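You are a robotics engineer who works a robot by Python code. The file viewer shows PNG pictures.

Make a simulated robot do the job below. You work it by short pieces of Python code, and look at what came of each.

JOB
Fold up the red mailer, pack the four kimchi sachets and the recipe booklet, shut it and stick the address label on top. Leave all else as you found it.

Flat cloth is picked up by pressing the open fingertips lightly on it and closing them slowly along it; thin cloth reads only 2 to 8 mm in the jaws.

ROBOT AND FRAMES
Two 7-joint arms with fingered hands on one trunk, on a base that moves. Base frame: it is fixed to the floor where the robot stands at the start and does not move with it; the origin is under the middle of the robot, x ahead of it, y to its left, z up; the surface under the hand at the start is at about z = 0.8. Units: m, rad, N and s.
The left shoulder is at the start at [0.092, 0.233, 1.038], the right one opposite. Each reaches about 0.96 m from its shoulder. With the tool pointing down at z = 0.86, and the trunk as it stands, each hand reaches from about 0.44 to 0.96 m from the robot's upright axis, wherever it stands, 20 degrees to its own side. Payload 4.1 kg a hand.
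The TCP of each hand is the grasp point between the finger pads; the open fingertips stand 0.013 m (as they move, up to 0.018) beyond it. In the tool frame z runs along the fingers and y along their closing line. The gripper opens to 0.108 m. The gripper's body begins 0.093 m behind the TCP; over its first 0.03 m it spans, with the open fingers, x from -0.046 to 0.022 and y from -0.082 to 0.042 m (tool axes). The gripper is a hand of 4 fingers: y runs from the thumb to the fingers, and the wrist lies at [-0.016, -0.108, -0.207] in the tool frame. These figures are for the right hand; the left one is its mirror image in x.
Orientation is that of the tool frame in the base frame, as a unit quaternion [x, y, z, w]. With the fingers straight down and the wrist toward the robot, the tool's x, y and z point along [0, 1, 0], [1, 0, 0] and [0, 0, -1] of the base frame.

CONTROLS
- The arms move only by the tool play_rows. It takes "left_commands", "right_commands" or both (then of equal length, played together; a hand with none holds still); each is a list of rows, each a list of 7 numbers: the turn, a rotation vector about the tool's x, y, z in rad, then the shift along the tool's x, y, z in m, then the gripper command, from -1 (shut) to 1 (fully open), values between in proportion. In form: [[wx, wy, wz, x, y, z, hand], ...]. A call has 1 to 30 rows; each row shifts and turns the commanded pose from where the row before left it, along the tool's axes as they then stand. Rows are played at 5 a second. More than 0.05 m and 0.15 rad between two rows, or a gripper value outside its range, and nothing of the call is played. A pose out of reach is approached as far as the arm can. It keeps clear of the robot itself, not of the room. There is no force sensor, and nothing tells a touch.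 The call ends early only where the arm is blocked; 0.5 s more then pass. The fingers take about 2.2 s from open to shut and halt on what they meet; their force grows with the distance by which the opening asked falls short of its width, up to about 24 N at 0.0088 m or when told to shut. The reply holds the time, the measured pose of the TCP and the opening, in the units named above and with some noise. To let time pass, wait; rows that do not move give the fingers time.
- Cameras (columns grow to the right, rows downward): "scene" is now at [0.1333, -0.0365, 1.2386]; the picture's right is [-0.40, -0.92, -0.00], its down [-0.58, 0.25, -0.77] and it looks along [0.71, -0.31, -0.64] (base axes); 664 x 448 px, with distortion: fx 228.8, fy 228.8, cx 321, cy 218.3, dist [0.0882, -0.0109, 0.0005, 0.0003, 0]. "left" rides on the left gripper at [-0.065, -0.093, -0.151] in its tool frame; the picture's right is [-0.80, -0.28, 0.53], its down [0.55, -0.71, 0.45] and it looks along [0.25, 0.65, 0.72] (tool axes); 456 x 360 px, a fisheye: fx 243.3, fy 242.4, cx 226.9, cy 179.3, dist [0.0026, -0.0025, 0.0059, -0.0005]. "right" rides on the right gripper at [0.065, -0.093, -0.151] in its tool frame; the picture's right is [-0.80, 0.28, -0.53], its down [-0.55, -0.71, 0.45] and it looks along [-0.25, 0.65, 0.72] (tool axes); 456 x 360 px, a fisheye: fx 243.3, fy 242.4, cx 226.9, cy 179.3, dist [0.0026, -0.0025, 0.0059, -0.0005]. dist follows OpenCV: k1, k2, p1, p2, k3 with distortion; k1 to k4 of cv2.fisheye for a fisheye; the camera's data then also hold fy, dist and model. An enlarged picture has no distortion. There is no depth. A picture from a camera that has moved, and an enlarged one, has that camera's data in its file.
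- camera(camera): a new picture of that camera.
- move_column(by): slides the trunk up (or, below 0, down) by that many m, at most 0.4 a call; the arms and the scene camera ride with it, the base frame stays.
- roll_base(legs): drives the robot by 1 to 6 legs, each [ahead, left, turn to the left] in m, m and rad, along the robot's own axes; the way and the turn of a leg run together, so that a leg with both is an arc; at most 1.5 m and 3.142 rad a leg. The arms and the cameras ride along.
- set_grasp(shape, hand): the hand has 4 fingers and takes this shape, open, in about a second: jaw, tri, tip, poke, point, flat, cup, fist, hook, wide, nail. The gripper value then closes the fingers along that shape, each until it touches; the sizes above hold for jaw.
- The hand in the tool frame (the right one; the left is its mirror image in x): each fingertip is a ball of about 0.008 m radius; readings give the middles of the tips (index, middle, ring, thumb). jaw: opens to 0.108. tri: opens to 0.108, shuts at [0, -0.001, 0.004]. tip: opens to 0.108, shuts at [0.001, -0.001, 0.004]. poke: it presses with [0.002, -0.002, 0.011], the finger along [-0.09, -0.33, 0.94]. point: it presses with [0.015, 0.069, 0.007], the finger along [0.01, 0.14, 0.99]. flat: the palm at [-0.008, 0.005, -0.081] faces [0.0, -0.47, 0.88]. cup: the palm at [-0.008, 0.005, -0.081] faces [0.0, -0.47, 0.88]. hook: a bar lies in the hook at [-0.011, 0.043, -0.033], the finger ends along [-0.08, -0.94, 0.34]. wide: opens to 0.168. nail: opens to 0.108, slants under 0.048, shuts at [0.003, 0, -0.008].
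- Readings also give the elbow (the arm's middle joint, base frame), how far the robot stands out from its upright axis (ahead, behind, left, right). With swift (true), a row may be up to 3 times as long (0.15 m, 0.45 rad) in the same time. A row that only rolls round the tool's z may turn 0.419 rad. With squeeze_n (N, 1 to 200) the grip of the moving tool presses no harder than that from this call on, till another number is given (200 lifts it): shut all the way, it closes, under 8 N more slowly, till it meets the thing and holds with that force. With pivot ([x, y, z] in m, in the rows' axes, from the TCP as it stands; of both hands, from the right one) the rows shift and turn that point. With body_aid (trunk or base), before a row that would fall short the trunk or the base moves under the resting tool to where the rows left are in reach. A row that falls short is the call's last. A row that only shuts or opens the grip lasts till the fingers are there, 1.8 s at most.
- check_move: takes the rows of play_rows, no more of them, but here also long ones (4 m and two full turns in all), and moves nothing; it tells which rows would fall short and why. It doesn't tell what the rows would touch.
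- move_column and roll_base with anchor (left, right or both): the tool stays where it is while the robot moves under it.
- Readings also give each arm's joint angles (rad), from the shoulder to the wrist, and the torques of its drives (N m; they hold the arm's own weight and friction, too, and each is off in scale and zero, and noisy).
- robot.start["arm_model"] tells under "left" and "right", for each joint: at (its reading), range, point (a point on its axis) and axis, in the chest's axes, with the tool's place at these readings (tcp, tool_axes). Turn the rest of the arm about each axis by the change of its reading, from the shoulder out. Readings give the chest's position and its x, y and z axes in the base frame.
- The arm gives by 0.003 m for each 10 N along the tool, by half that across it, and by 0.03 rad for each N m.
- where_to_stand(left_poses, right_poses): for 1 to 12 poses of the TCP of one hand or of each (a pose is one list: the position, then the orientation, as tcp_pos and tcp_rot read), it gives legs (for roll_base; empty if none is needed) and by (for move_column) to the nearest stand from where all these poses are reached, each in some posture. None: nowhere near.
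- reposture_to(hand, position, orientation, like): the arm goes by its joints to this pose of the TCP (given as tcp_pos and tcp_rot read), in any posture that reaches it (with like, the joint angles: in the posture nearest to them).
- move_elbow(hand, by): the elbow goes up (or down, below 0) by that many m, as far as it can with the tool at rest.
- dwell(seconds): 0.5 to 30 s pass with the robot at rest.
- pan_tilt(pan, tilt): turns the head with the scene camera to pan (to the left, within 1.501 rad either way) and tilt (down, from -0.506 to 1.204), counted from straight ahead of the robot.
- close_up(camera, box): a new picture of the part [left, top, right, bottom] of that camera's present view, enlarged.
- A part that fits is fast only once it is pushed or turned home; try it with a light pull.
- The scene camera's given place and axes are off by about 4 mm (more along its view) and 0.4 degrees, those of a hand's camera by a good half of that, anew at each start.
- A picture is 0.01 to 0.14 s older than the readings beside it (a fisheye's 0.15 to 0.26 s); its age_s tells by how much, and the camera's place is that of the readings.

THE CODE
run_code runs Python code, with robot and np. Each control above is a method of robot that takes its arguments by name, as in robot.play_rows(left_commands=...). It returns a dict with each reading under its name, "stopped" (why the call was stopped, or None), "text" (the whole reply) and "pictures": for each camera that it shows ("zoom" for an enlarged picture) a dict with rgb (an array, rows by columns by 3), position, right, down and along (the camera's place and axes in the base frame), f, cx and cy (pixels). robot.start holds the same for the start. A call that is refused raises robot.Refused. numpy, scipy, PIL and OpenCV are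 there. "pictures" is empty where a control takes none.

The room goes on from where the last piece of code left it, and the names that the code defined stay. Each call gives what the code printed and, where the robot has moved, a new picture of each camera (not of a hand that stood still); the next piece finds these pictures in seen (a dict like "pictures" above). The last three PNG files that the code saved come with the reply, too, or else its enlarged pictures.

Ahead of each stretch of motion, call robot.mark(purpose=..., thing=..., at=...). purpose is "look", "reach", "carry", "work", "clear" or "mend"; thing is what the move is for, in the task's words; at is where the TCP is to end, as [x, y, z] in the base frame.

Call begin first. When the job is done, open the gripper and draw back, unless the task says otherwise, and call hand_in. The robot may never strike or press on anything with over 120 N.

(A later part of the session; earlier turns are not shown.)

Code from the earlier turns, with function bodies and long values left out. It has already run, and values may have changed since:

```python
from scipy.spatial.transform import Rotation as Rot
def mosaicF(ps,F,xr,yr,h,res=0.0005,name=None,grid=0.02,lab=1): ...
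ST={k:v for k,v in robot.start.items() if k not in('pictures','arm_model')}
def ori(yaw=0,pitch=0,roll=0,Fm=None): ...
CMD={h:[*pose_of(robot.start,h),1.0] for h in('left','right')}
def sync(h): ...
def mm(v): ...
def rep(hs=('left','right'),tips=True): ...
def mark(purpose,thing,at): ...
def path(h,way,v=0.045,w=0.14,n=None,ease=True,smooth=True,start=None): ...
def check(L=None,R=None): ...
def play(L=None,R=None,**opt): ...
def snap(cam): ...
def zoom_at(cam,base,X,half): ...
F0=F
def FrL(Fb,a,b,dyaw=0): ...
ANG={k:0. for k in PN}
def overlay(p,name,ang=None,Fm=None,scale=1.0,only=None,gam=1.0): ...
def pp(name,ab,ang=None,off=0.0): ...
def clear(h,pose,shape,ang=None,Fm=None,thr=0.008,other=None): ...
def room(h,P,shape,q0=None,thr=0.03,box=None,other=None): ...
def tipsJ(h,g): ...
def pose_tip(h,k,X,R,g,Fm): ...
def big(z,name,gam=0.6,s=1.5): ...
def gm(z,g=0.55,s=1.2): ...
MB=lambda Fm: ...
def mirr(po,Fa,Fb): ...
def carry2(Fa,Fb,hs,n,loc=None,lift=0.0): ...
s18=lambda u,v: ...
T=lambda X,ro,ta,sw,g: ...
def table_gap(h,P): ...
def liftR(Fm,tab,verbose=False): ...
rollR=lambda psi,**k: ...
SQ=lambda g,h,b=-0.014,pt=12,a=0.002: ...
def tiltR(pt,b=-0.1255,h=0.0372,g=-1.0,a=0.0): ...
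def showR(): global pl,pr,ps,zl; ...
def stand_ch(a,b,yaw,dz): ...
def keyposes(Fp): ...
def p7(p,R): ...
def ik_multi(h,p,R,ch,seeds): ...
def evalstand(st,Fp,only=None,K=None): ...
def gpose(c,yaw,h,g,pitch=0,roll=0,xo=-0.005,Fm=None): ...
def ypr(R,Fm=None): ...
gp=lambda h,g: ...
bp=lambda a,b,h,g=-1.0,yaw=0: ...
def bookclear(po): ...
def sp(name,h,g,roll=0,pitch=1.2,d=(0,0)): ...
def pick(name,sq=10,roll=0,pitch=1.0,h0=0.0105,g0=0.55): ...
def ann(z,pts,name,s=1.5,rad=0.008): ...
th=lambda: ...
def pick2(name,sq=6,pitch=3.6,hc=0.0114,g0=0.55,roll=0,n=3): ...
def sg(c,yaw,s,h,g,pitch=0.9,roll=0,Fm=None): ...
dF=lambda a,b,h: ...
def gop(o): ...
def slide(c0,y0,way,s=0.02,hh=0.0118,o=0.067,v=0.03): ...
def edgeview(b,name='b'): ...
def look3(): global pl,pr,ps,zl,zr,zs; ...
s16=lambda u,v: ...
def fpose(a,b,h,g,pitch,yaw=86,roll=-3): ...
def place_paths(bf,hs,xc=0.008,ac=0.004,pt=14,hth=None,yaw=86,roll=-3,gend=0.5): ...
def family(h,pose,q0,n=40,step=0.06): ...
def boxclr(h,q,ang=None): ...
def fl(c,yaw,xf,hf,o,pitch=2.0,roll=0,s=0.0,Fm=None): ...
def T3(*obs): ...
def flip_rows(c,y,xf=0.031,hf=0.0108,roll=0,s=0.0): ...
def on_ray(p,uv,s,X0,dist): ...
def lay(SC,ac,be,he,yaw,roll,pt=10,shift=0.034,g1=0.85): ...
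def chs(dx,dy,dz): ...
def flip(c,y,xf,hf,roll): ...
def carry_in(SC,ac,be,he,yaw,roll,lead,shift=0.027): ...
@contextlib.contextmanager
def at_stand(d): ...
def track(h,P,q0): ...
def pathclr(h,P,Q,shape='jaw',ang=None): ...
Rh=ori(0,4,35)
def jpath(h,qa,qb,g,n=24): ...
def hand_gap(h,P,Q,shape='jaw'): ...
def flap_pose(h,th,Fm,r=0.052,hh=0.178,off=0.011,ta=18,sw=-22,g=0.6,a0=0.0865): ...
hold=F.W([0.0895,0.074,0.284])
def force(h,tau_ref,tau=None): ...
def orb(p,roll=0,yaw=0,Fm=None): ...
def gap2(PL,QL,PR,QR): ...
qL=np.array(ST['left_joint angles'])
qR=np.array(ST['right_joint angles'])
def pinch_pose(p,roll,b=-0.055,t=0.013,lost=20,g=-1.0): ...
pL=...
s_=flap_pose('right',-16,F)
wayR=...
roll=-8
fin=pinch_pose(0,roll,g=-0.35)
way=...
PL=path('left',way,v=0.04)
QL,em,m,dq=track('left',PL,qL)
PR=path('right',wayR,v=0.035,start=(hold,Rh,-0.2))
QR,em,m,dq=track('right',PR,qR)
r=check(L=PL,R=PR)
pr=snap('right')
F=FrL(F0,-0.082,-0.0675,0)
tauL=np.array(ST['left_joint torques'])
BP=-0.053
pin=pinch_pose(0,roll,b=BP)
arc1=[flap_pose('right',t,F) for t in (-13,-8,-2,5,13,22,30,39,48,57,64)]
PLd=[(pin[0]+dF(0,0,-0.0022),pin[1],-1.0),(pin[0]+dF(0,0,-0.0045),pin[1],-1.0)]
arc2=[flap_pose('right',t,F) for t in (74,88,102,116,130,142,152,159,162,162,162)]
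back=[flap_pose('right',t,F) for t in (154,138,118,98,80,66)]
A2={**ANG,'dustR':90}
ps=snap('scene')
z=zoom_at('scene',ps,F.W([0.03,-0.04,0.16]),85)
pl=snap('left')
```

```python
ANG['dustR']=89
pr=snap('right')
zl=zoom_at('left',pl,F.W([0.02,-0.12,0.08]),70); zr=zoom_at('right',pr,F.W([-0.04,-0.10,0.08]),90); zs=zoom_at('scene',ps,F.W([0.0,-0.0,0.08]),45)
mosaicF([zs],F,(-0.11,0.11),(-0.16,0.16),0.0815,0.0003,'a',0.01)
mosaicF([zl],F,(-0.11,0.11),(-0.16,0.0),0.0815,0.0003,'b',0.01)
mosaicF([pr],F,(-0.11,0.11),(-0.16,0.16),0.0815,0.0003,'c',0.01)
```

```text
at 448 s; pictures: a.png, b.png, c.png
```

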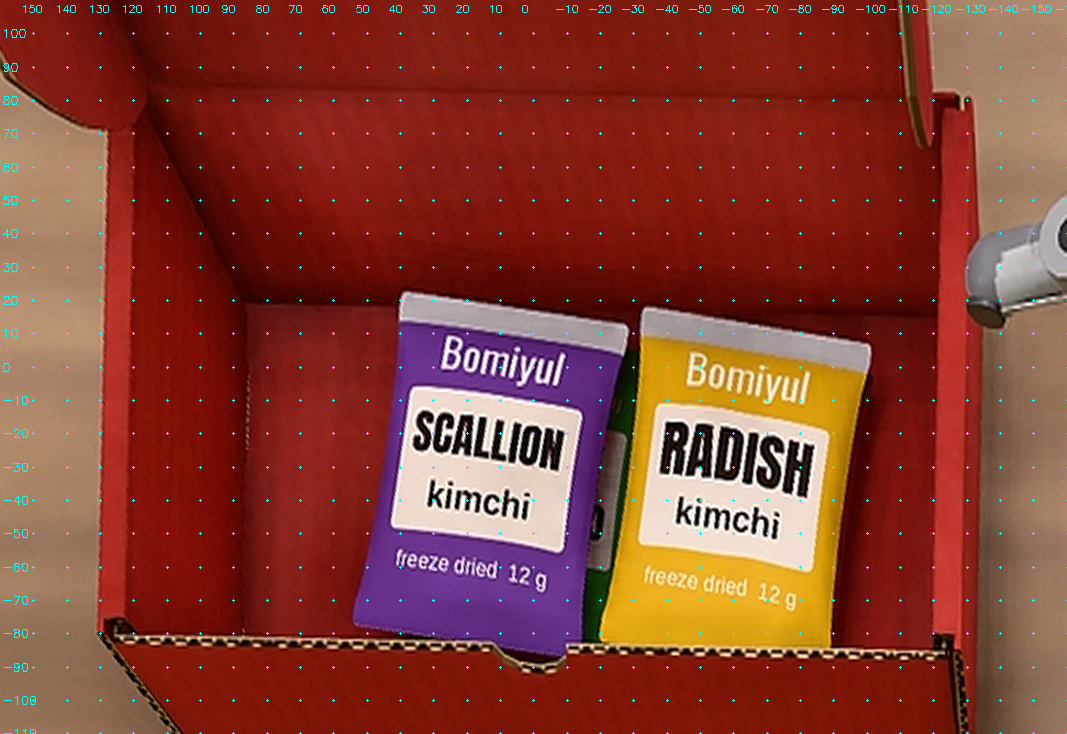

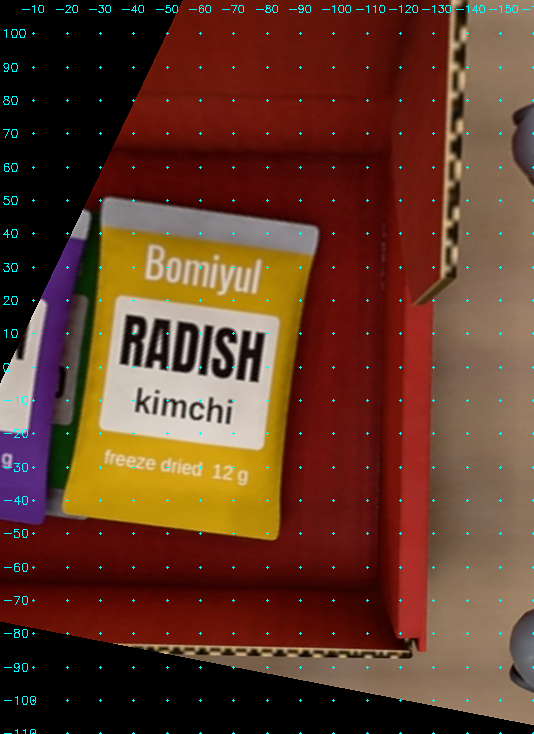

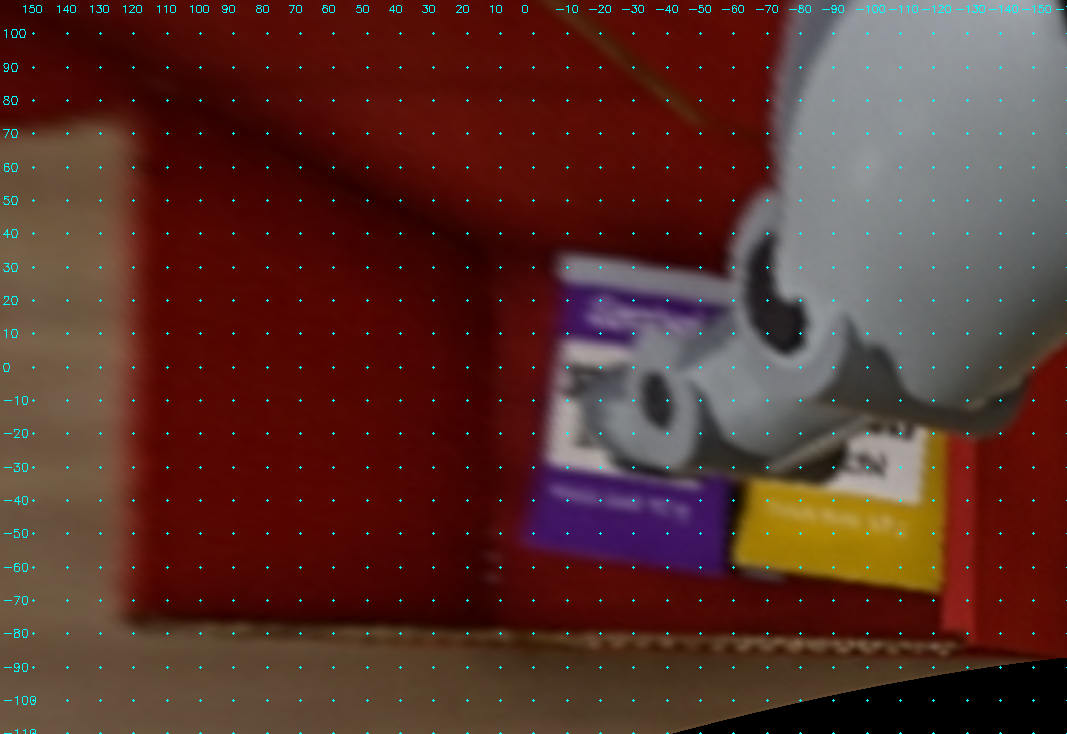

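```python
F=FrL(F0,-0.0825,-0.0678,-0.95); print(np.degrees(F.yaw-F0.yaw))
ANG['back']=88; ANG['lid']=0.9; print(mm(pp('lid',[[0.16,0],[0.3195,0]])),mm(pp('front',[[-0.16,0.05]])))
H=pp('lid',[[0.16,0]])[0][[0,2]]; LL=0.1595
def nd(deg): t=np.radians(deg); return np.array([-np.sin(t),np.cos(t)]),np.array([np.cos(t),np.sin(t)])
def lidpt(phi,s,off=0.0): d,n=nd(phi); return H+s*d+off*n
def tuckpt(phi,psi,t,off=0.0): d,n=nd(phi+psi); return lidpt(phi,LL)+t*d+off*n
def angs(phi,psi): return {'lid':phi+90-ANG['back'],'tuck':psi}
def outside(phi,psi,b,s=0.135,t=0.04,roll=-8,of=0.0095,ot=0.010):
    "left fingertips on the lid's back, thumb on the tuck's outer face"
    f=lidpt(phi,s,of); th_=tuckpt(phi,psi,t,ot); v=f-th_; span=np.linalg.norm(v); g=(span-0.017)/0.105*2-1; T=tipsJ('left',g); tf=T[:2].mean(0); d=tf-T[3]
    p=np.degrees(np.arctan2(v[1],v[0])+np.arctan2(d[2],d[1])); R=orb(p,roll)
    return (F.W([th_[0],b,th_[1]])-R@T[3],R,float(g)),p
for phi,psi in ((-1,100),(20,100),(40,100),(55,104),(64,106),(72,100)):
    for s,t in ((0.145,0.045),(0.12,0.04)):
        po,p=outside(phi,psi,-0.02,s,t); print(phi,psi,s,t,'pitch %.0f g %.2f'%(p,po[2]),mm(F.L(po[0])),clear('left',po,'jaw',ang=angs(phi,psi),thr=0.006),'tip',mm(tuckpt(phi,psi,0.0715)))
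qL=np.array(ST['left_joint angles']); qR=np.array(ST['right_joint angles'])
P3=[pinch_pose(p,-8,b=-0.052) for p in np.arange(8,79,7.0)]; Q3,_,_,_=track('left',P3,qL)
P4=[outside(ph,102,-0.02,0.145-ph*0.0004,0.045-ph*0.0001)[0] for ph in range(0,72,8)]; Q4,em,m,dq=track('left',[pinch_pose(p,-8,b=-0.052) for p in (65,50,35,20,5)]+P4,Q3[-1]); Q4=Q4[5:]; print(em,m,dq,Q4[-1].round(2))
opts={}
for ro in (30,45): 
    R=ori(6,0,ro); opts['span%d'%ro]=pose_tip('right',0,np.array([0.035,-0.1265,0.0895]),R,0.7,F)
for pt in (25,40): opts['row%d'%pt]=pose_tip('right',(0,1),np.array([-0.035,-0.1265,0.0895]),ori(90,pt,0),-0.2,F)
for k,po in opts.items():
    PR=path('right',[(po[0]+dF(0,-0.02,0.04),po[1],po[2]),po],v=0.04); QR,em,m,dq=track('right',PR,qR)
    print(k,len(PR),'%.4f %.2f %.2f'%(em,m,dq),QR[-1].round(1),mm(F.L(po[0]+tipsJ('right',po[2])@po[1].T)).tolist(),clear('right',po,'jaw',thr=0.008)); room('right',PR,'jaw',thr=0.04)
    print('    ',gap2(P3,Q3,[po],[QR[-1]]),gap2(P4,Q4,[po],[QR[-1]]),[clear('right',po,'jaw',ang=angs(ph,102),thr=0.004) for ph in (45,70)])
```

```text
-0.9499999999999997
[[ 82.5   0.   80.2]
 [ 85.6   0.  239.7]] [[-82.5  50.   80.2]]
-1 100 0.145 0.045 pitch -16 g -0.22 [ 68.2 -21.7 237.1] ['midtip-lid -2', 'thumbtip-tuck -0'] tip [ 14.7 228.5]
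-1 100 0.12 0.04 pitch -40 g -0.07 [ 71.7 -22.4 224.2] ['midtip-lid -2', 'thumbtip-tuck -0'] tip [ 14.7 228.5]
20 100 0.145 0.045 pitch 5 g -0.22 [ 13.  -21.7 221.5] ['midtip-lid -2', 'thumbtip-tuck 0'] tip [-33.9 194.3]
20 100 0.12 0.04 pitch -19 g -0.07 [ 20.8 -22.4 210.8] ['midtip-lid -2', 'thumbtip-tuck 0'] tip [-33.9 194.3]
40 100 0.145 0.045 pitch 25 g -0.22 [-31.2 -21.7 189.2] ['midtip-lid -1', 'thumbtip-tuck 1'] tip [-65.9 147.6]
40 100 0.12 0.04 pitch 1 g -0.07 [-20.1 -22.4 181.8] ['midtip-lid -2', 'thumbtip-tuck 1'] tip [-65.9 147.6]
55 104 0.145 0.045 pitch 43 g -0.24 [-54.4 -21.7 155. ] ['midtip-lid -1', 'thumbtip-tuck 1'] tip [-73.7 104.9]
55 104 0.12 0.04 pitch 18 g -0.10 [-41.9 -22.2 150.9] ['midtip-lid -1', 'thumbtip-tuck 1'] tip [-73.7 104.9]
64 106 0.145 0.045 pitch 53 g -0.24 [-63.7 -21.6 132.3] ['midtip-lid -1', 'thumbtip-tuck 1'] tip [-73.2  79.7]
64 106 0.12 0.04 pitch 28 g -0.12 [-50.8 -22.2 130.2] ['midtip-lid -1', 'thumbtip-tuck 1'] tip [-73.2  79.7]
72 100 0.145 0.045 pitch 57 g -0.22 [-71.7 -21.7 112.4] ['thumbtip-front -4', 'midtip-lid -1', 'thumbtip-tuck 1'] tip [-79.1  58.7]
72 100 0.12 0.04 pitch 33 g -0.07 [-58.4 -22.4 111.9] ['thumbtip-front 1', 'midtip-lid -1', 'thumbtip-tuck 1'] tip [-79.1  58.7]
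0.00018237152492323988 0.290022018000172 0.530268842539659 [ 1.1   0.89 -1.79  2.18 -0.25 -1.23  2.04]
span30 8 0.0000 0.34 0.10 [ 0.7  0.8 -1.1  2.1  0.3 -1.   1.7] [[35.0, -126.5, 89.5], [37.6, -142.8, 80.0], [39.4, -160.3, 74.5], [-69.2, -151.3, 83.7]] ['indextip-earBR 4', 'indextip-sideR 0', 'indextip-rimR 0', 'indextip-innerR 1']
right rows 8 ik err 0.0000 q [ 0.66  0.8  -1.15  2.06  0.26 -1.    1.75] {}
     (0.037, 'cam', 'cam', 8) (0.089, 'cam', 'cam', 6) [['indextip-earBR 4', 'indextip-sideR 0', 'indextip-rimR 0', 'indextip-innerR 1', 'indextip-dustR -0'], ['indextip-lid 3', 'indextip-earBR 4', 'indextip-sideR 0', 'indextip-rimR 0', 'indextip-innerR 1', 'indextip-dustR -0']]
span45 6 0.0000 0.40 0.08 [ 0.5  0.8 -1.   2.   0.2 -0.7  1.8] [[35.0, -126.5, 89.5], [37.2, -139.8, 76.1], [38.9, -155.2, 66.2], [-69.4, -149.3, 80.3]] ['indextip-earBR 4', 'indextip-sideR 0', 'indextip-rimR 0', 'indextip-innerR 1']
right rows 6 ik err 0.0000 q [ 0.5   0.8  -1.03  2.    0.22 -0.69  1.79] {}
     (0.077, 'cam', 'cam', 8) (0.106, 'indextip', 'indextip', 8) [['indextip-earBR 4', 'indextip-sideR 0', 'indextip-rimR 0', 'indextip-innerR 1', 'indextip-dustR -0'], ['indextip-lid 3', 'indextip-earBR 4', 'indextip-sideR 0', 'indextip-rimR 0', 'indextip-innerR 1', 'indextip-dustR -0']]
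row25 15 0.0000 0.46 0.10 [ 1.   1.  -1.6  1.7 -0.2  0.4  1.2] [[-44.5, -126.7, 89.4], [-25.5, -126.3, 89.6], [-7.5, -128.0, 93.2], [-33.3, -180.7, 65.7]] ['indextip-earFR 4', 'indextip-sideR 0', 'indextip-rimR -0', 'indextip-innerR 1']
right rows 15 ik err 0.0000 q [ 0.97  0.96 -1.57  1.65 -0.22  0.36  1.23] {}
     (0.057, 'cam', 'index', 10) (0.075, 'indextip', 'mid', 8) [['indextip-earFR 4', 'indextip-sideR 0', 'indextip-rimR -0', 'indextip-innerR 1', 'mid-dustR -7'], ['mid-lid -4', 'indextip-earFR 4', 'indextip-sideR 0', 'indextip-rimR -0', 'indextip-innerR 1', 'mid-dustR -6']]
row40 14 0.0000 0.46 0.11 [ 0.6  0.9 -1.2  1.5 -0.3  0.6  1.1] [[-44.5, -126.7, 89.4], [-25.5, -126.3, 89.6], [-7.5, -128.9, 92.7], [-33.3, -172.7, 52.5]] ['indextip-earFR 4', 'midtip-sideR 0', 'indextip-rimR -0', 'indextip-innerR 1']
right rows 14 ik err 0.0000 q [ 0.65  0.85 -1.2   1.51 -0.28  0.58  1.11] {'disp': (0.019, 'drum', 13)}
     (0.07, 'cam', 'index', 10) (0.084, 'indextip', 'mid', 8) [['indextip-earFR 4', 'midtip-sideR 0', 'indextip-rimR -0', 'indextip-innerR 1', 'mid-dustR -2'], ['mid-lid 2', 'indextip-earFR 4', 'midtip-sideR 0', 'indextip-rimR -0', 'indextip-innerR 1', 'mid-dustR -1']]
at 448 s; pictures: none, as the robot has not moved
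```

```python
H=np.array([0.084,0.0802])
def rim_pose(dh=0.0,db=0.0,ro=40,g=0.4,af=0.025,b=-0.1275):
    T=tipsJ('right',g); R0_=ori(0,0,0); d=R0_@(T[0]-T[3]); want=F.R@np.array([1,0,-0.008]); 
    ax=np.cross(d,want); R1=Rot.from_rotvec(ax/np.linalg.norm(ax)*np.arccos(d@want/np.linalg.norm(d)/np.linalg.norm(want))).as_matrix()@R0_
    R=Rot.from_rotvec(F.R[:,0]*np.radians(ro)).as_matrix()@R1
    return (F.W([af,b+db,0.0895+dh])-R@T[0],R,g)
po=rim_pose(); print(mm(F.L(po[0]+tipsJ('right',0.4)@po[1].T)).tolist())
g_=CMD['right'][2]; sync('right'); CMD['right'][2]=g_
PR=path('right',[rim_pose(0.04,-0.018),rim_pose(0.012,-0.002)],v=0.035)+[rim_pose(0.005)]
QR,em,m,dq=track('right',PR,qR); print(len(PR),em,m,QR[-1].round(2),gap2(P3,Q3,[po],[QR[-1]]),gap2(P4,Q4,[po],[QR[-1]])); room('right',PR,'jaw',thr=0.04)
for x in PR: print(mm(F.L(x[0])),clear('right',x,'jaw',thr=0.008))
mark('reach','mailer rim',po[0]); play(R=PR); rep(('right',)); tauR=np.array(ST['right_joint torques'])
ps=snap('scene'); zs=zoom_at('scene',ps,F.W([-0.02,-0.125,0.09]),25); big(zs,'a',0.7,1.5)
pl=snap('left'); zl=zoom_at('left',pl,F.W([-0.01,-0.125,0.085]),50); big(zl,'b',0.7,1.6)
```

```text
[[25.0, -127.5, 89.5], [22.9, -142.0, 77.4], [20.2, -158.2, 69.0], [-66.5, -128.0, 90.1]]
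8 0.00010390944248767544 0.33140012305381417 [ 0.52  0.69 -1.02  2.08  0.17 -1.09  1.93] (0.033, 'cam', 'cam', 7) (0.086, 'cam', 'cam', 6)
right rows 8 ik err 0.0001 q [ 0.52  0.69 -1.02  2.08  0.17 -1.09  1.93] {}
[  -7.9 -146.8  185.9] []
[ -12.9 -148.2  179.4] []
[ -16.9 -149.   168.2] []
[ -19.6 -149.4  153.5] []
[ -20.9 -149.4  136.9] []
[ -21.  -142.1  115.6] []
[ -21.  -133.4  102.8] []
[ -21.  -131.4   95.8] ['thumbtip-earFR 8', 'midtip-sideR 4', 'midtip-rimR 4', 'thumbtip-innerR 6']
right tcp [ -20.4 -132.3   98.4] meas-cmd [ 0.5 -0.9  2.6] rot err [ 0.002  0.004 -0.001] open 0.0769 jaw
   tips tool [[8.6, 44.1, 5.2], [-10.6, 44.9, 3.6], [-26.9, 45.8, -0.4], [-5.0, -44.7, 2.8]] 
   tips F [[24.5, -127.7, 96.0], [22.4, -143.3, 84.9], [20.9, -158.3, 77.5], [-65.4, -129.0, 97.0]]
   q [ 0.51  0.69 -1.    2.1   0.17 -1.11  1.92] tau [15.92, 5.87, 8.86, 7.93, -1.27, 0.45, -0.16] elbow [-0.26 -0.58  0.2 ]
t 451.0
at 451 s; pictures: scene, right, a.png, b.png
```

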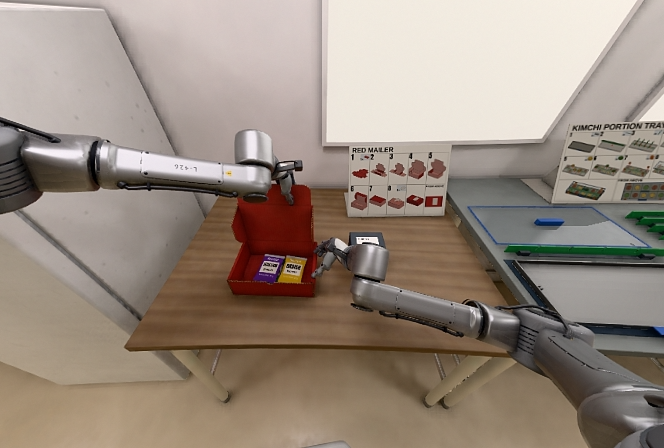

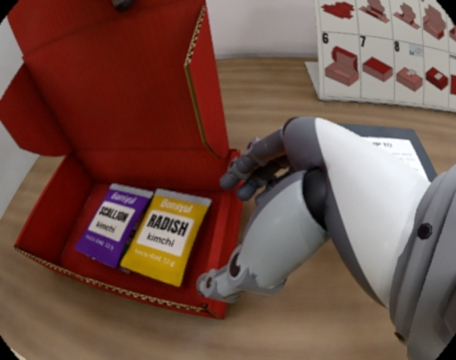

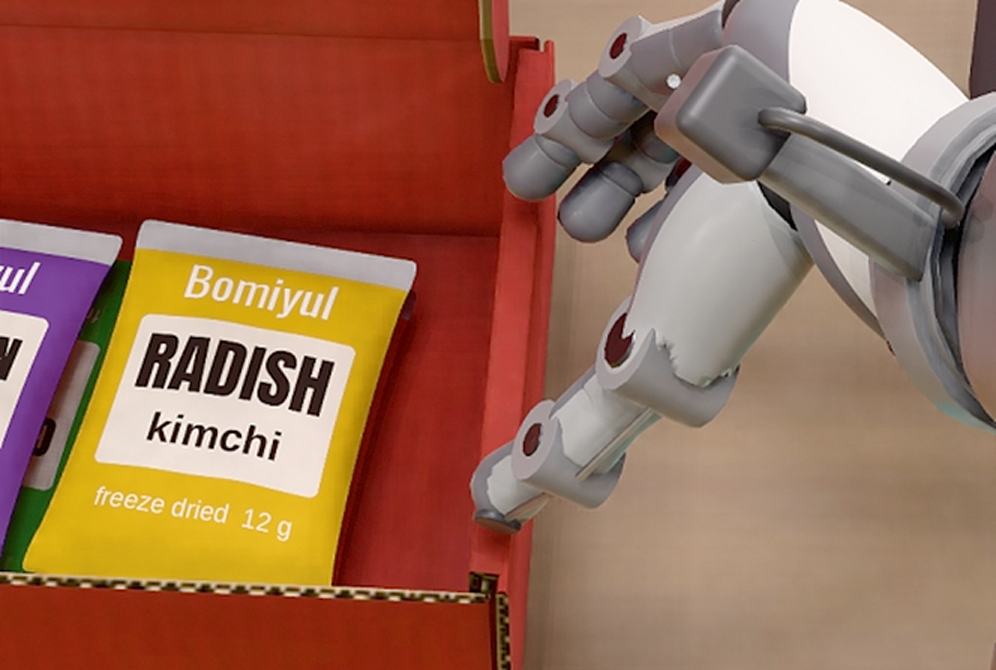

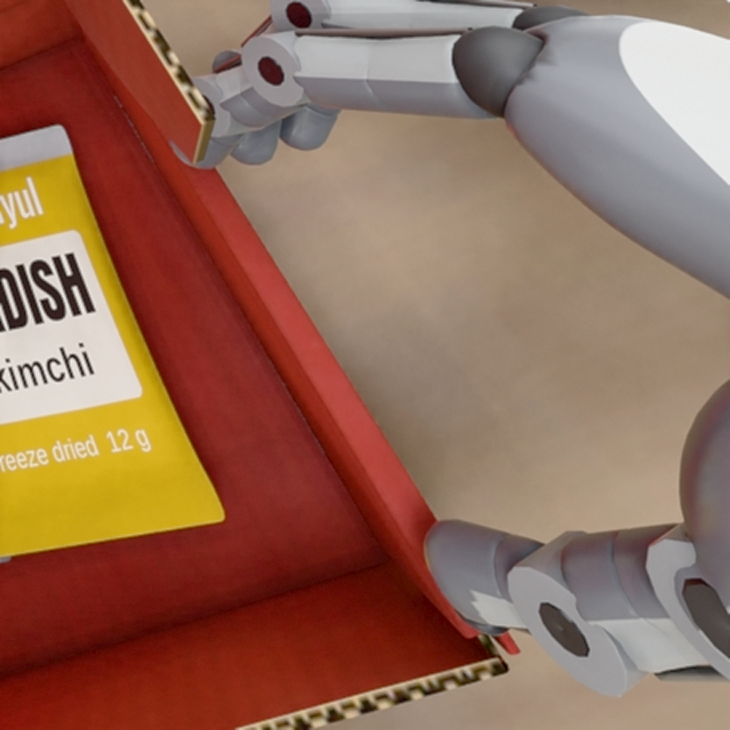

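```python
mark('work','mailer tuck flap',F.W([0.078,-0.053,0.246]))
play(R=[rim_pose(-0.001),rim_pose(-0.005),rim_pose(-0.0085)]); rep(('right',)); print(force('right',tauR))
pc,Rc,_=CMD['left']; cen=F.L(pc+Rc@np.array([0,-0.003,0.0035])); print(mm(cen))
crs=np.array([cen[0],cen[1],0.2397-0.0015])
def bend(p,lost=20):
    psi=max(0,p-lost); Ry=lambda d:Rot.from_euler('y',-d,degrees=True).as_matrix()
    c_=crs+Ry(psi)@(cen-crs); R=F.R@Ry(p)@F.R.T@Rc
    return (F.W(c_)-R@np.array([0,-0.003,0.0035]),R,-1.0)
P3=[bend(p) for p in (4,11,18,25,32,39,46,53,60,67,73,77)]
Q3,em,m,dq=track('left',P3,ST['left_joint angles']); print(em,m,boxclr('left',Q3[-1],{'tuck':58}),gap2(P3,Q3,[tuple(CMD['right'])],[np.array(ST['right_joint angles'])]))
if force('right',tauR)[2]<-4:
    play(L=P3); rep(); print(force('right',tauR),boxclr('left',np.array(ST['left_joint angles']),{'tuck':58}))
A2={**ANG,'tuck':57}
ps=snap('scene'); z=zoom_at('scene',ps,F.W([0.03,-0.04,0.16]),85); overlay(z,'a',A2,F,1.5)
pr=snap('right'); overlay(pr,'b',A2,F,2)
pl=snap('left'); overlay(pl,'c',A2,F,2)
```

```text
right tcp [ -20.  -133.1   89.9] meas-cmd [ 1.  -1.7  7.6] rot err [-0.001  0.006 -0.003] open 0.0767 jaw
   tips tool [[10.3, 44.8, 4.8], [-10.6, 44.9, 3.6], [-26.9, 45.8, -0.4], [-4.6, -46.0, 3.0]] 
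   tips F [[25.9, -127.6, 89.0], [22.9, -144.2, 76.6], [21.4, -159.2, 69.1], [-66.1, -129.2, 88.5]]
   q [ 0.51  0.69 -1.01  2.08  0.15 -1.08  1.93] tau [9.45, 6.16, 3.62, 3.42, 0.62, -0.84, -0.55] elbow [-0.26 -0.58  0.2 ]
t 452.1
[  0.5   2.  -13.9]
[ 88.9 -51.2 248. ]
3.084670575886109e-05 0.5704815166738901 (0.019, 'drum', 'front') (0.032, 'cam', 'cam', 8)
left tcp [ 75.  -50.3 248.2] meas-cmd [-3.   0.4  1. ] rot err [ 0.008 -0.004  0.003] open 0.0000 jaw
   tips tool [[-9.3, 4.9, 4.0], [12.5, 4.4, 3.6], [27.3, 5.0, -0.1], [-1.2, -9.0, 2.2]] 
   tips F [[78.7, -60.0, 252.5], [81.2, -38.4, 251.1], [79.8, -23.2, 251.9], [74.8, -51.9, 239.0]]
   q [ 1.05  0.67 -1.66  1.62 -1.08 -1.36  2.34] tau [18.92, 3.45, 6.95, 2.82, 0.33, -0.54, 0.07] elbow [-0.26  0.27  0.32]
right tcp [ -19.2 -134.9   88.9] meas-cmd [ 1.8 -3.5  6.6] rot err [0.004 0.008 0.001] open 0.0779 jaw
   tips tool [[8.3, 46.4, 4.3], [-10.6, 44.9, 3.6], [-26.9, 45.8, -0.4], [-4.6, -46.0, 3.0]] 
   tips F [[28.0, -131.4, 86.7], [23.6, -145.9, 75.3], [22.1, -160.9, 67.8], [-65.3, -131.0, 87.8]]
   q [ 0.51  0.69 -1.01  2.08  0.16 -1.07  1.92] tau [11.16, 5.7, 3.8, 4.52, 0.28, -0.41, -0.54] elbow [-0.26 -0.58  0.2 ]
t 455.0
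[  0.3   2.9 -11.6] (0.026, 'drum', 'front')
at 455 s; pictures: scene, right, left, a.png, b.png, c.png
```

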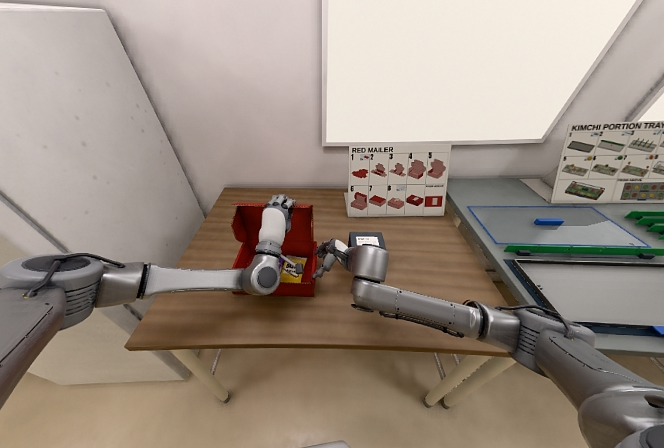

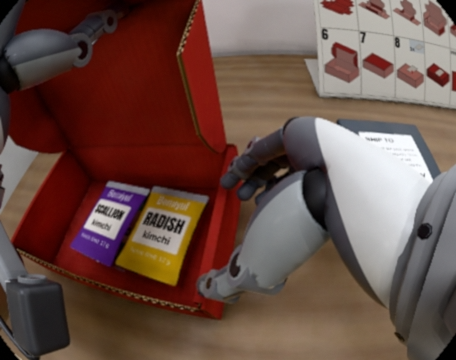

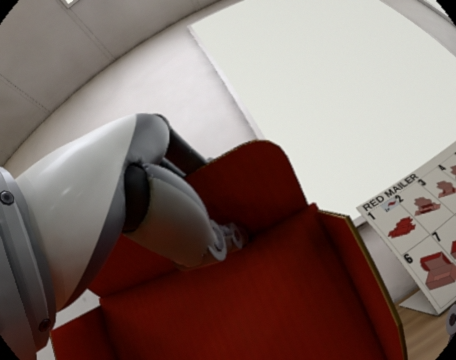

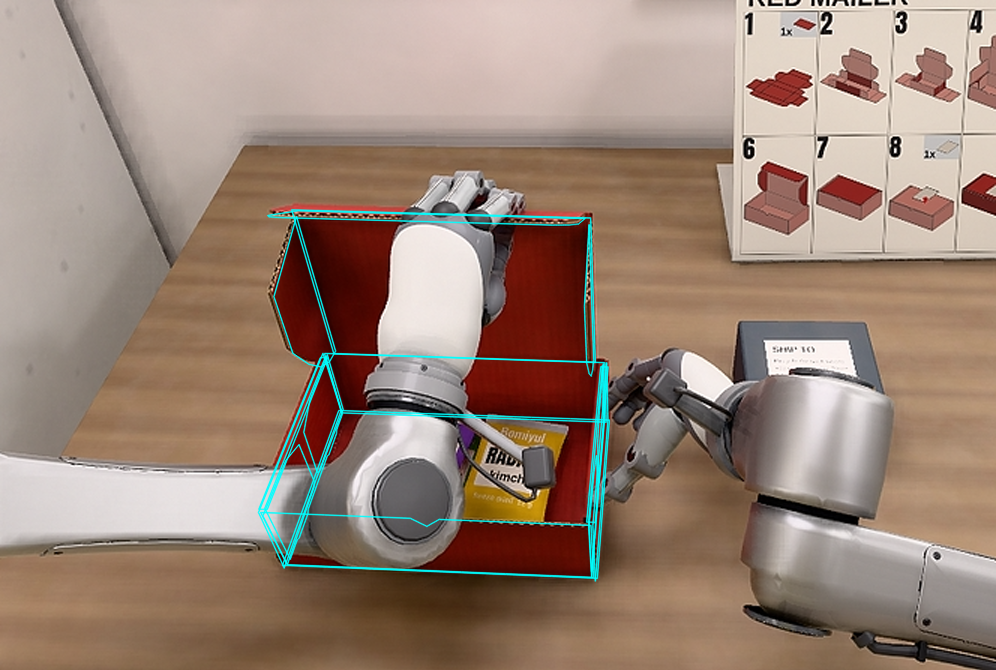

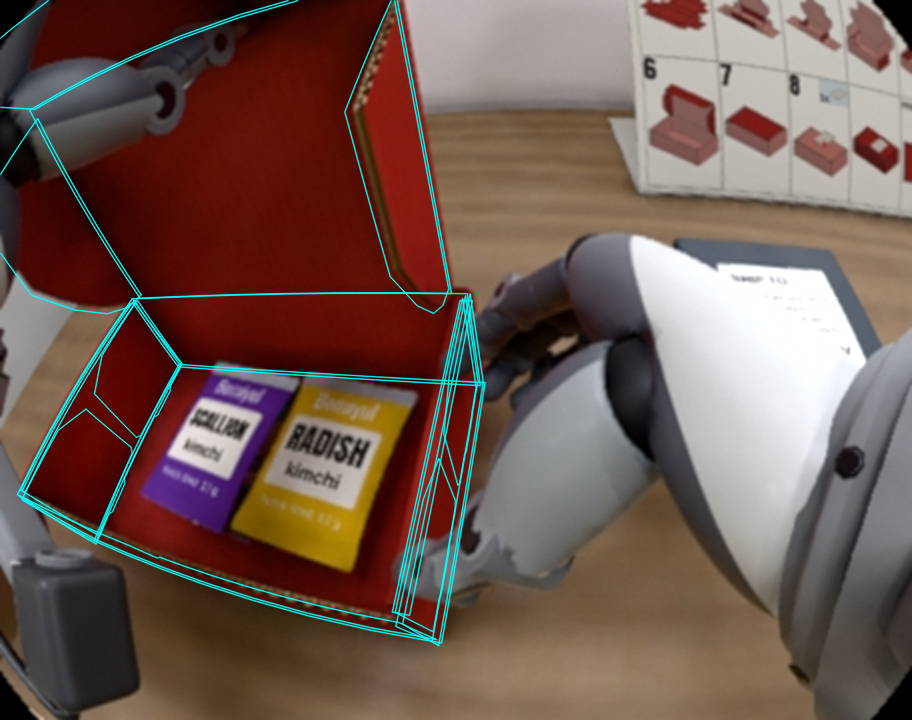

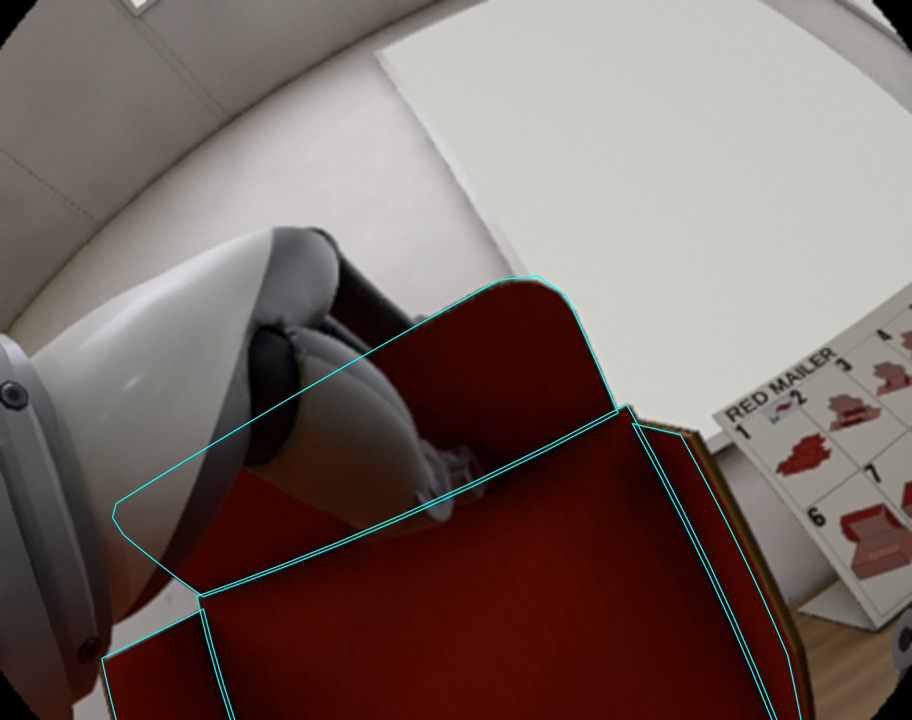

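```python
zs=zoom_at('scene',ps,F.W([-0.02,-0.125,0.09]),25); big(zs,'a',0.7,1.5)
zs2=zoom_at('scene',ps,F.W([0.0,-0.0,0.08]),45); mosaicF([zs2],F,(-0.13,0.11),(-0.16,0.16),0.0815,0.0003,'b',0.01)
```

```text
at 455 s; pictures: a.png, b.png
```

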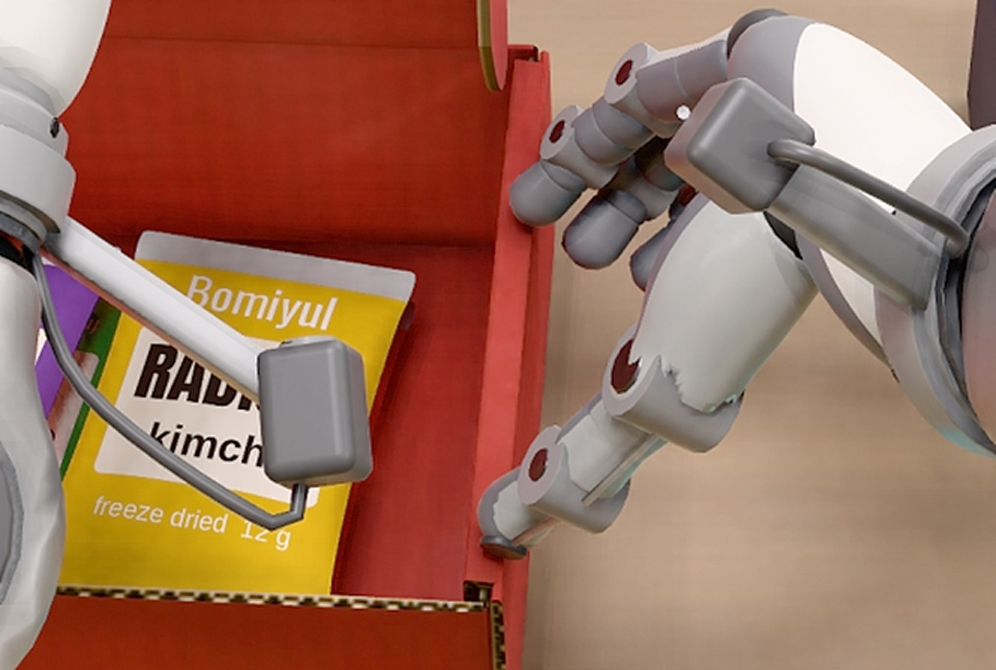

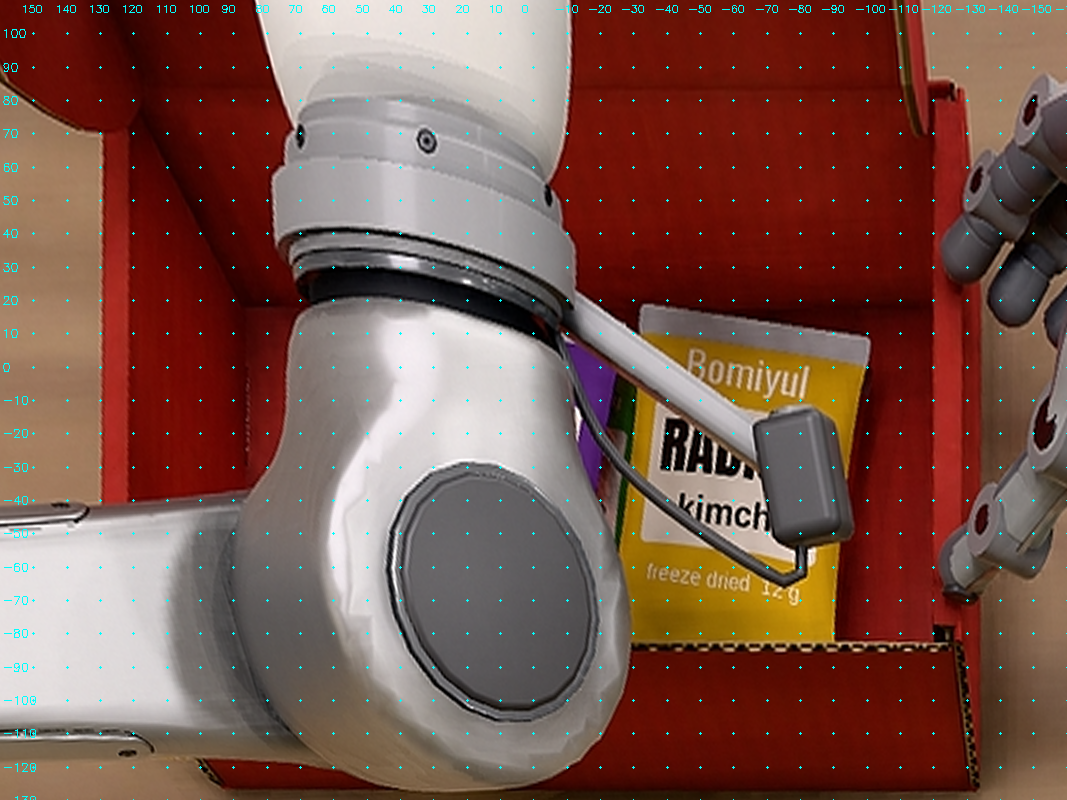

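```python
ANG['dustR']=86; ANG['dustL']=87
def thumb_at(X2,b,p,g,roll=-8):
    R=orb(p,roll); return (F.W([X2[0],b,X2[1]])-R@tipsJ('left',g)[3],R,g)
crease=lidpt(-1,LL); print(mm(crease))
def tcp_at(t,deg,b,p,g): d,n=nd(deg); X=crease+t*d; return (F.W([X[0],b,X[1]]),orb(p,-8),g)
pc,Rc,_=CMD['left']
way=[tcp_at(0.032,52,-0.048,58,0.15),tcp_at(0.078,35,-0.038,32,0.35),thumb_at((0.028,0.325),-0.026,14,0.3),thumb_at((0.060,0.326),-0.02,8,0.2)]
PL=path('left',way,v=0.035,start=(pc,Rc,-0.3)); QL,em,m,dq=track('left',PL,ST['left_joint angles']); print(len(PL),em,m,dq,QL[-1].round(2))
for x in PL: print(mm(F.L(x[0])),round(x[2],2),[clear('left',x,'jaw',ang={'tuck':k},thr=0.003) for k in (22,35,45)])
rp=lambda dh,db=0.0: rim_pose(dh,db,g=-0.42,af=-0.024,b=-0.1255)
PR=[rim_pose(-0.002),rim_pose(0.006)]+path('right',[rp(0.008)],n=5,ease=False,start=rim_pose(0.006))+[rp(0.006)]
QR,em,m,dq=track('right',PR,ST['right_joint angles']); print(em,m,QR[-1].round(2),gap2(PL,QL,PR,QR),clear('right',rp(0),'jaw',thr=0.006))
def tarc(psi): 
    u=(psi-30)/70; return thumb_at(tuckpt(-1,psi,0.056-0.015*u,0.0105),-0.02,8-30*max(0,u),0.2-0.12*max(0,u))
PA=[tarc(k) for k in range(10,101,10)]; QA,em,m,dq=track('left',PA,QL[-1]); print(em,m,dq,QA[-1].round(2))
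for k,x in zip(range(10,101,10),PA): print(k,mm(F.L(x[0])),clear('left',x,'jaw',ang={'tuck':k},thr=0.015))
PC=[outside(ph,100+max(0,min(6,(ph-40)*0.4)),-0.02,0.135,0.040,ot=0.0105)[0] for ph in range(-1,70,6)]; QC,em,m,dq=track('left',PC,QA[-1]); print(em,m,dq,QC[-1].round(2),gap2(PC,QC,[rp(0)],[QR[-1]]),[round(outside(ph,104,-0.02,0.135,0.04)[1]) for ph in (-1,40,68)])
room('left',PC,'jaw',q0=QA[-1],thr=0.06); print(boxclr('left',QC[-1],angs(68,106)),clear('left',PC[-1],'jaw',ang=angs(65,106),thr=0.015))
```

```text
[ 86.8 239.7]
10 8.638426274465712e-05 0.36034489130216674 0.28448682832152017 [ 1.62  0.88 -1.54  1.88  0.92 -0.97  1.51]
[ 74.1 -50.4 248.6] -0.2 [['mid-tuck -9'], ['index-tuck -6'], ['index-tuck -2']]
[ 67.3 -49.3 253.5] -0.01 [['ring-tuck -10'], ['index-tuck -0'], []]
[ 60.8 -47.8 260.2] 0.16 [['index-tuck -5'], [], []]
[ 53.4 -45.4 270.9] 0.22 [['index-tuck 1'], [], []]
[ 46.2 -42.2 285.2] 0.28 [[], [], []]
[ 42.2 -38.7 300.4] 0.34 [[], [], []]
[ 45.9 -35.6 317.6] 0.33 [[], [], []]
[ 59.5 -32.2 334.9] 0.31 [[], [], []]
[ 82.1 -26.9 337.4] 0.25 [[], [], []]
[ 99.4 -23.4 334.5] 0.2 [[], [], []]
0.0001222833568749991 0.36097871701881834 [ 0.48  0.67 -1.02  2.15  0.12 -1.2   1.98] (0.037, 'cam', 'cam', 2) ['thumbtip-front 5', 'thumbtip-earFR 2', 'thumbtip-sideR -0', 'thumbtip-rimR -1', 'thumbtip-innerR -0']
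0.00018883839846237742 0.6722356687967463 0.11037635200257823 [ 1.61  0.69 -1.57  1.52  1.56 -1.08  1.08]
10 [127.1 -23.4 309.3] ['thumbtip-tuck -1']
20 [117.2 -23.4 306.5] ['thumbtip-tuck -0']
30 [108.2 -23.4 302.2] ['thumbtip-tuck -0']
40 [100.5 -23.4 293.6] ['thumbtip-tuck -0']
50 [ 94.  -23.3 284. ] ['thumbtip-tuck -0']
60 [ 88.7 -23.2 273.8] ['thumbtip-tuck -0']
70 [ 84.7 -23.2 263.2] ['thumbtip-tuck -0']
80 [ 81.9 -23.1 252.6] ['thumbtip-tuck -0']
90 [ 80.5 -23.  242.3] ['thumbtip-tuck -0']
100 [ 80.1 -22.9 232.4] ['thumbtip-tuck 0']
0.00011147409744768104 0.2880502717853419 0.2554014680223661 [ 0.97  0.84 -1.82  2.08 -0.67 -1.34  2.14] (0.074, 'cam', 'cam', 8) [-25, 16, 44]
left rows 12 ik err 0.0001 q [ 0.97  0.84 -1.82  2.08 -0.67 -1.34  2.14] {}
(0.157, 'drum', 'front') ['midtip-lid -0', 'thumbtip-tuck 0']
at 455 s; pictures: none, as the robot has not moved
```

```python
mark('reach','mailer tuck flap',PL[-1][0])
play(L=[(pc,Rc,-0.3)]); print(ST['left_opening'])
play(L=PL,R=PR); rep()
A2={**ANG,'tuck':33}
ps=snap('scene'); z=zoom_at('scene',ps,F.W([0.03,-0.04,0.18]),85); overlay(z,'a',A2,F,1.5)
pl=snap('left'); overlay(pl,'b',A2,F,2)
zs=zoom_at('scene',ps,F.W([-0.02,-0.125,0.09]),25); big(zs,'c',0.7,1.5)
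```

```text
0.0394
left tcp [ 98.4 -25.5 333.3] meas-cmd [-1.  -2.1 -1.2] rot err [-0.003 -0.005 -0.003] open 0.0655 jaw
   tips tool [[-9.0, 39.2, 4.2], [9.5, 40.0, 3.8], [27.4, 41.7, -0.4], [3.9, -40.0, 2.7]] 
   tips F [[137.7, -34.9, 336.0], [138.7, -16.6, 333.9], [140.1, 1.8, 335.7], [59.3, -22.2, 324.4]]
   q [ 1.62  0.89 -1.54  1.9   0.9  -0.98  1.53] tau [21.28, 4.48, 9.4, -0.97, -1.54, 0.14, 0.15] elbow [-0.25  0.29  0.55]
right tcp [ -47.4 -131.2   97.1] meas-cmd [ 1.5 -0.5  1.3] rot err [ 0.005  0.006 -0.003] open 0.0324 jaw
   tips tool [[8.4, 23.6, 4.5], [-10.7, 22.9, 4.5], [-27.3, 23.7, -0.4], [-0.8, -24.6, 3.2]] 
   tips F [[-22.5, -126.0, 96.1], [-27.1, -140.2, 84.1], [-29.9, -155.8, 77.2], [-71.5, -125.6, 97.2]]
   q [ 0.48  0.66 -1.02  2.16  0.12 -1.21  1.98] tau [15.22, 5.22, 8.18, 8.36, -1.3, 0.34, -0.09] elbow [-0.27 -0.57  0.19]
t 460.0
at 460 s; pictures: scene, right, left, a.png, b.png, c.png
```

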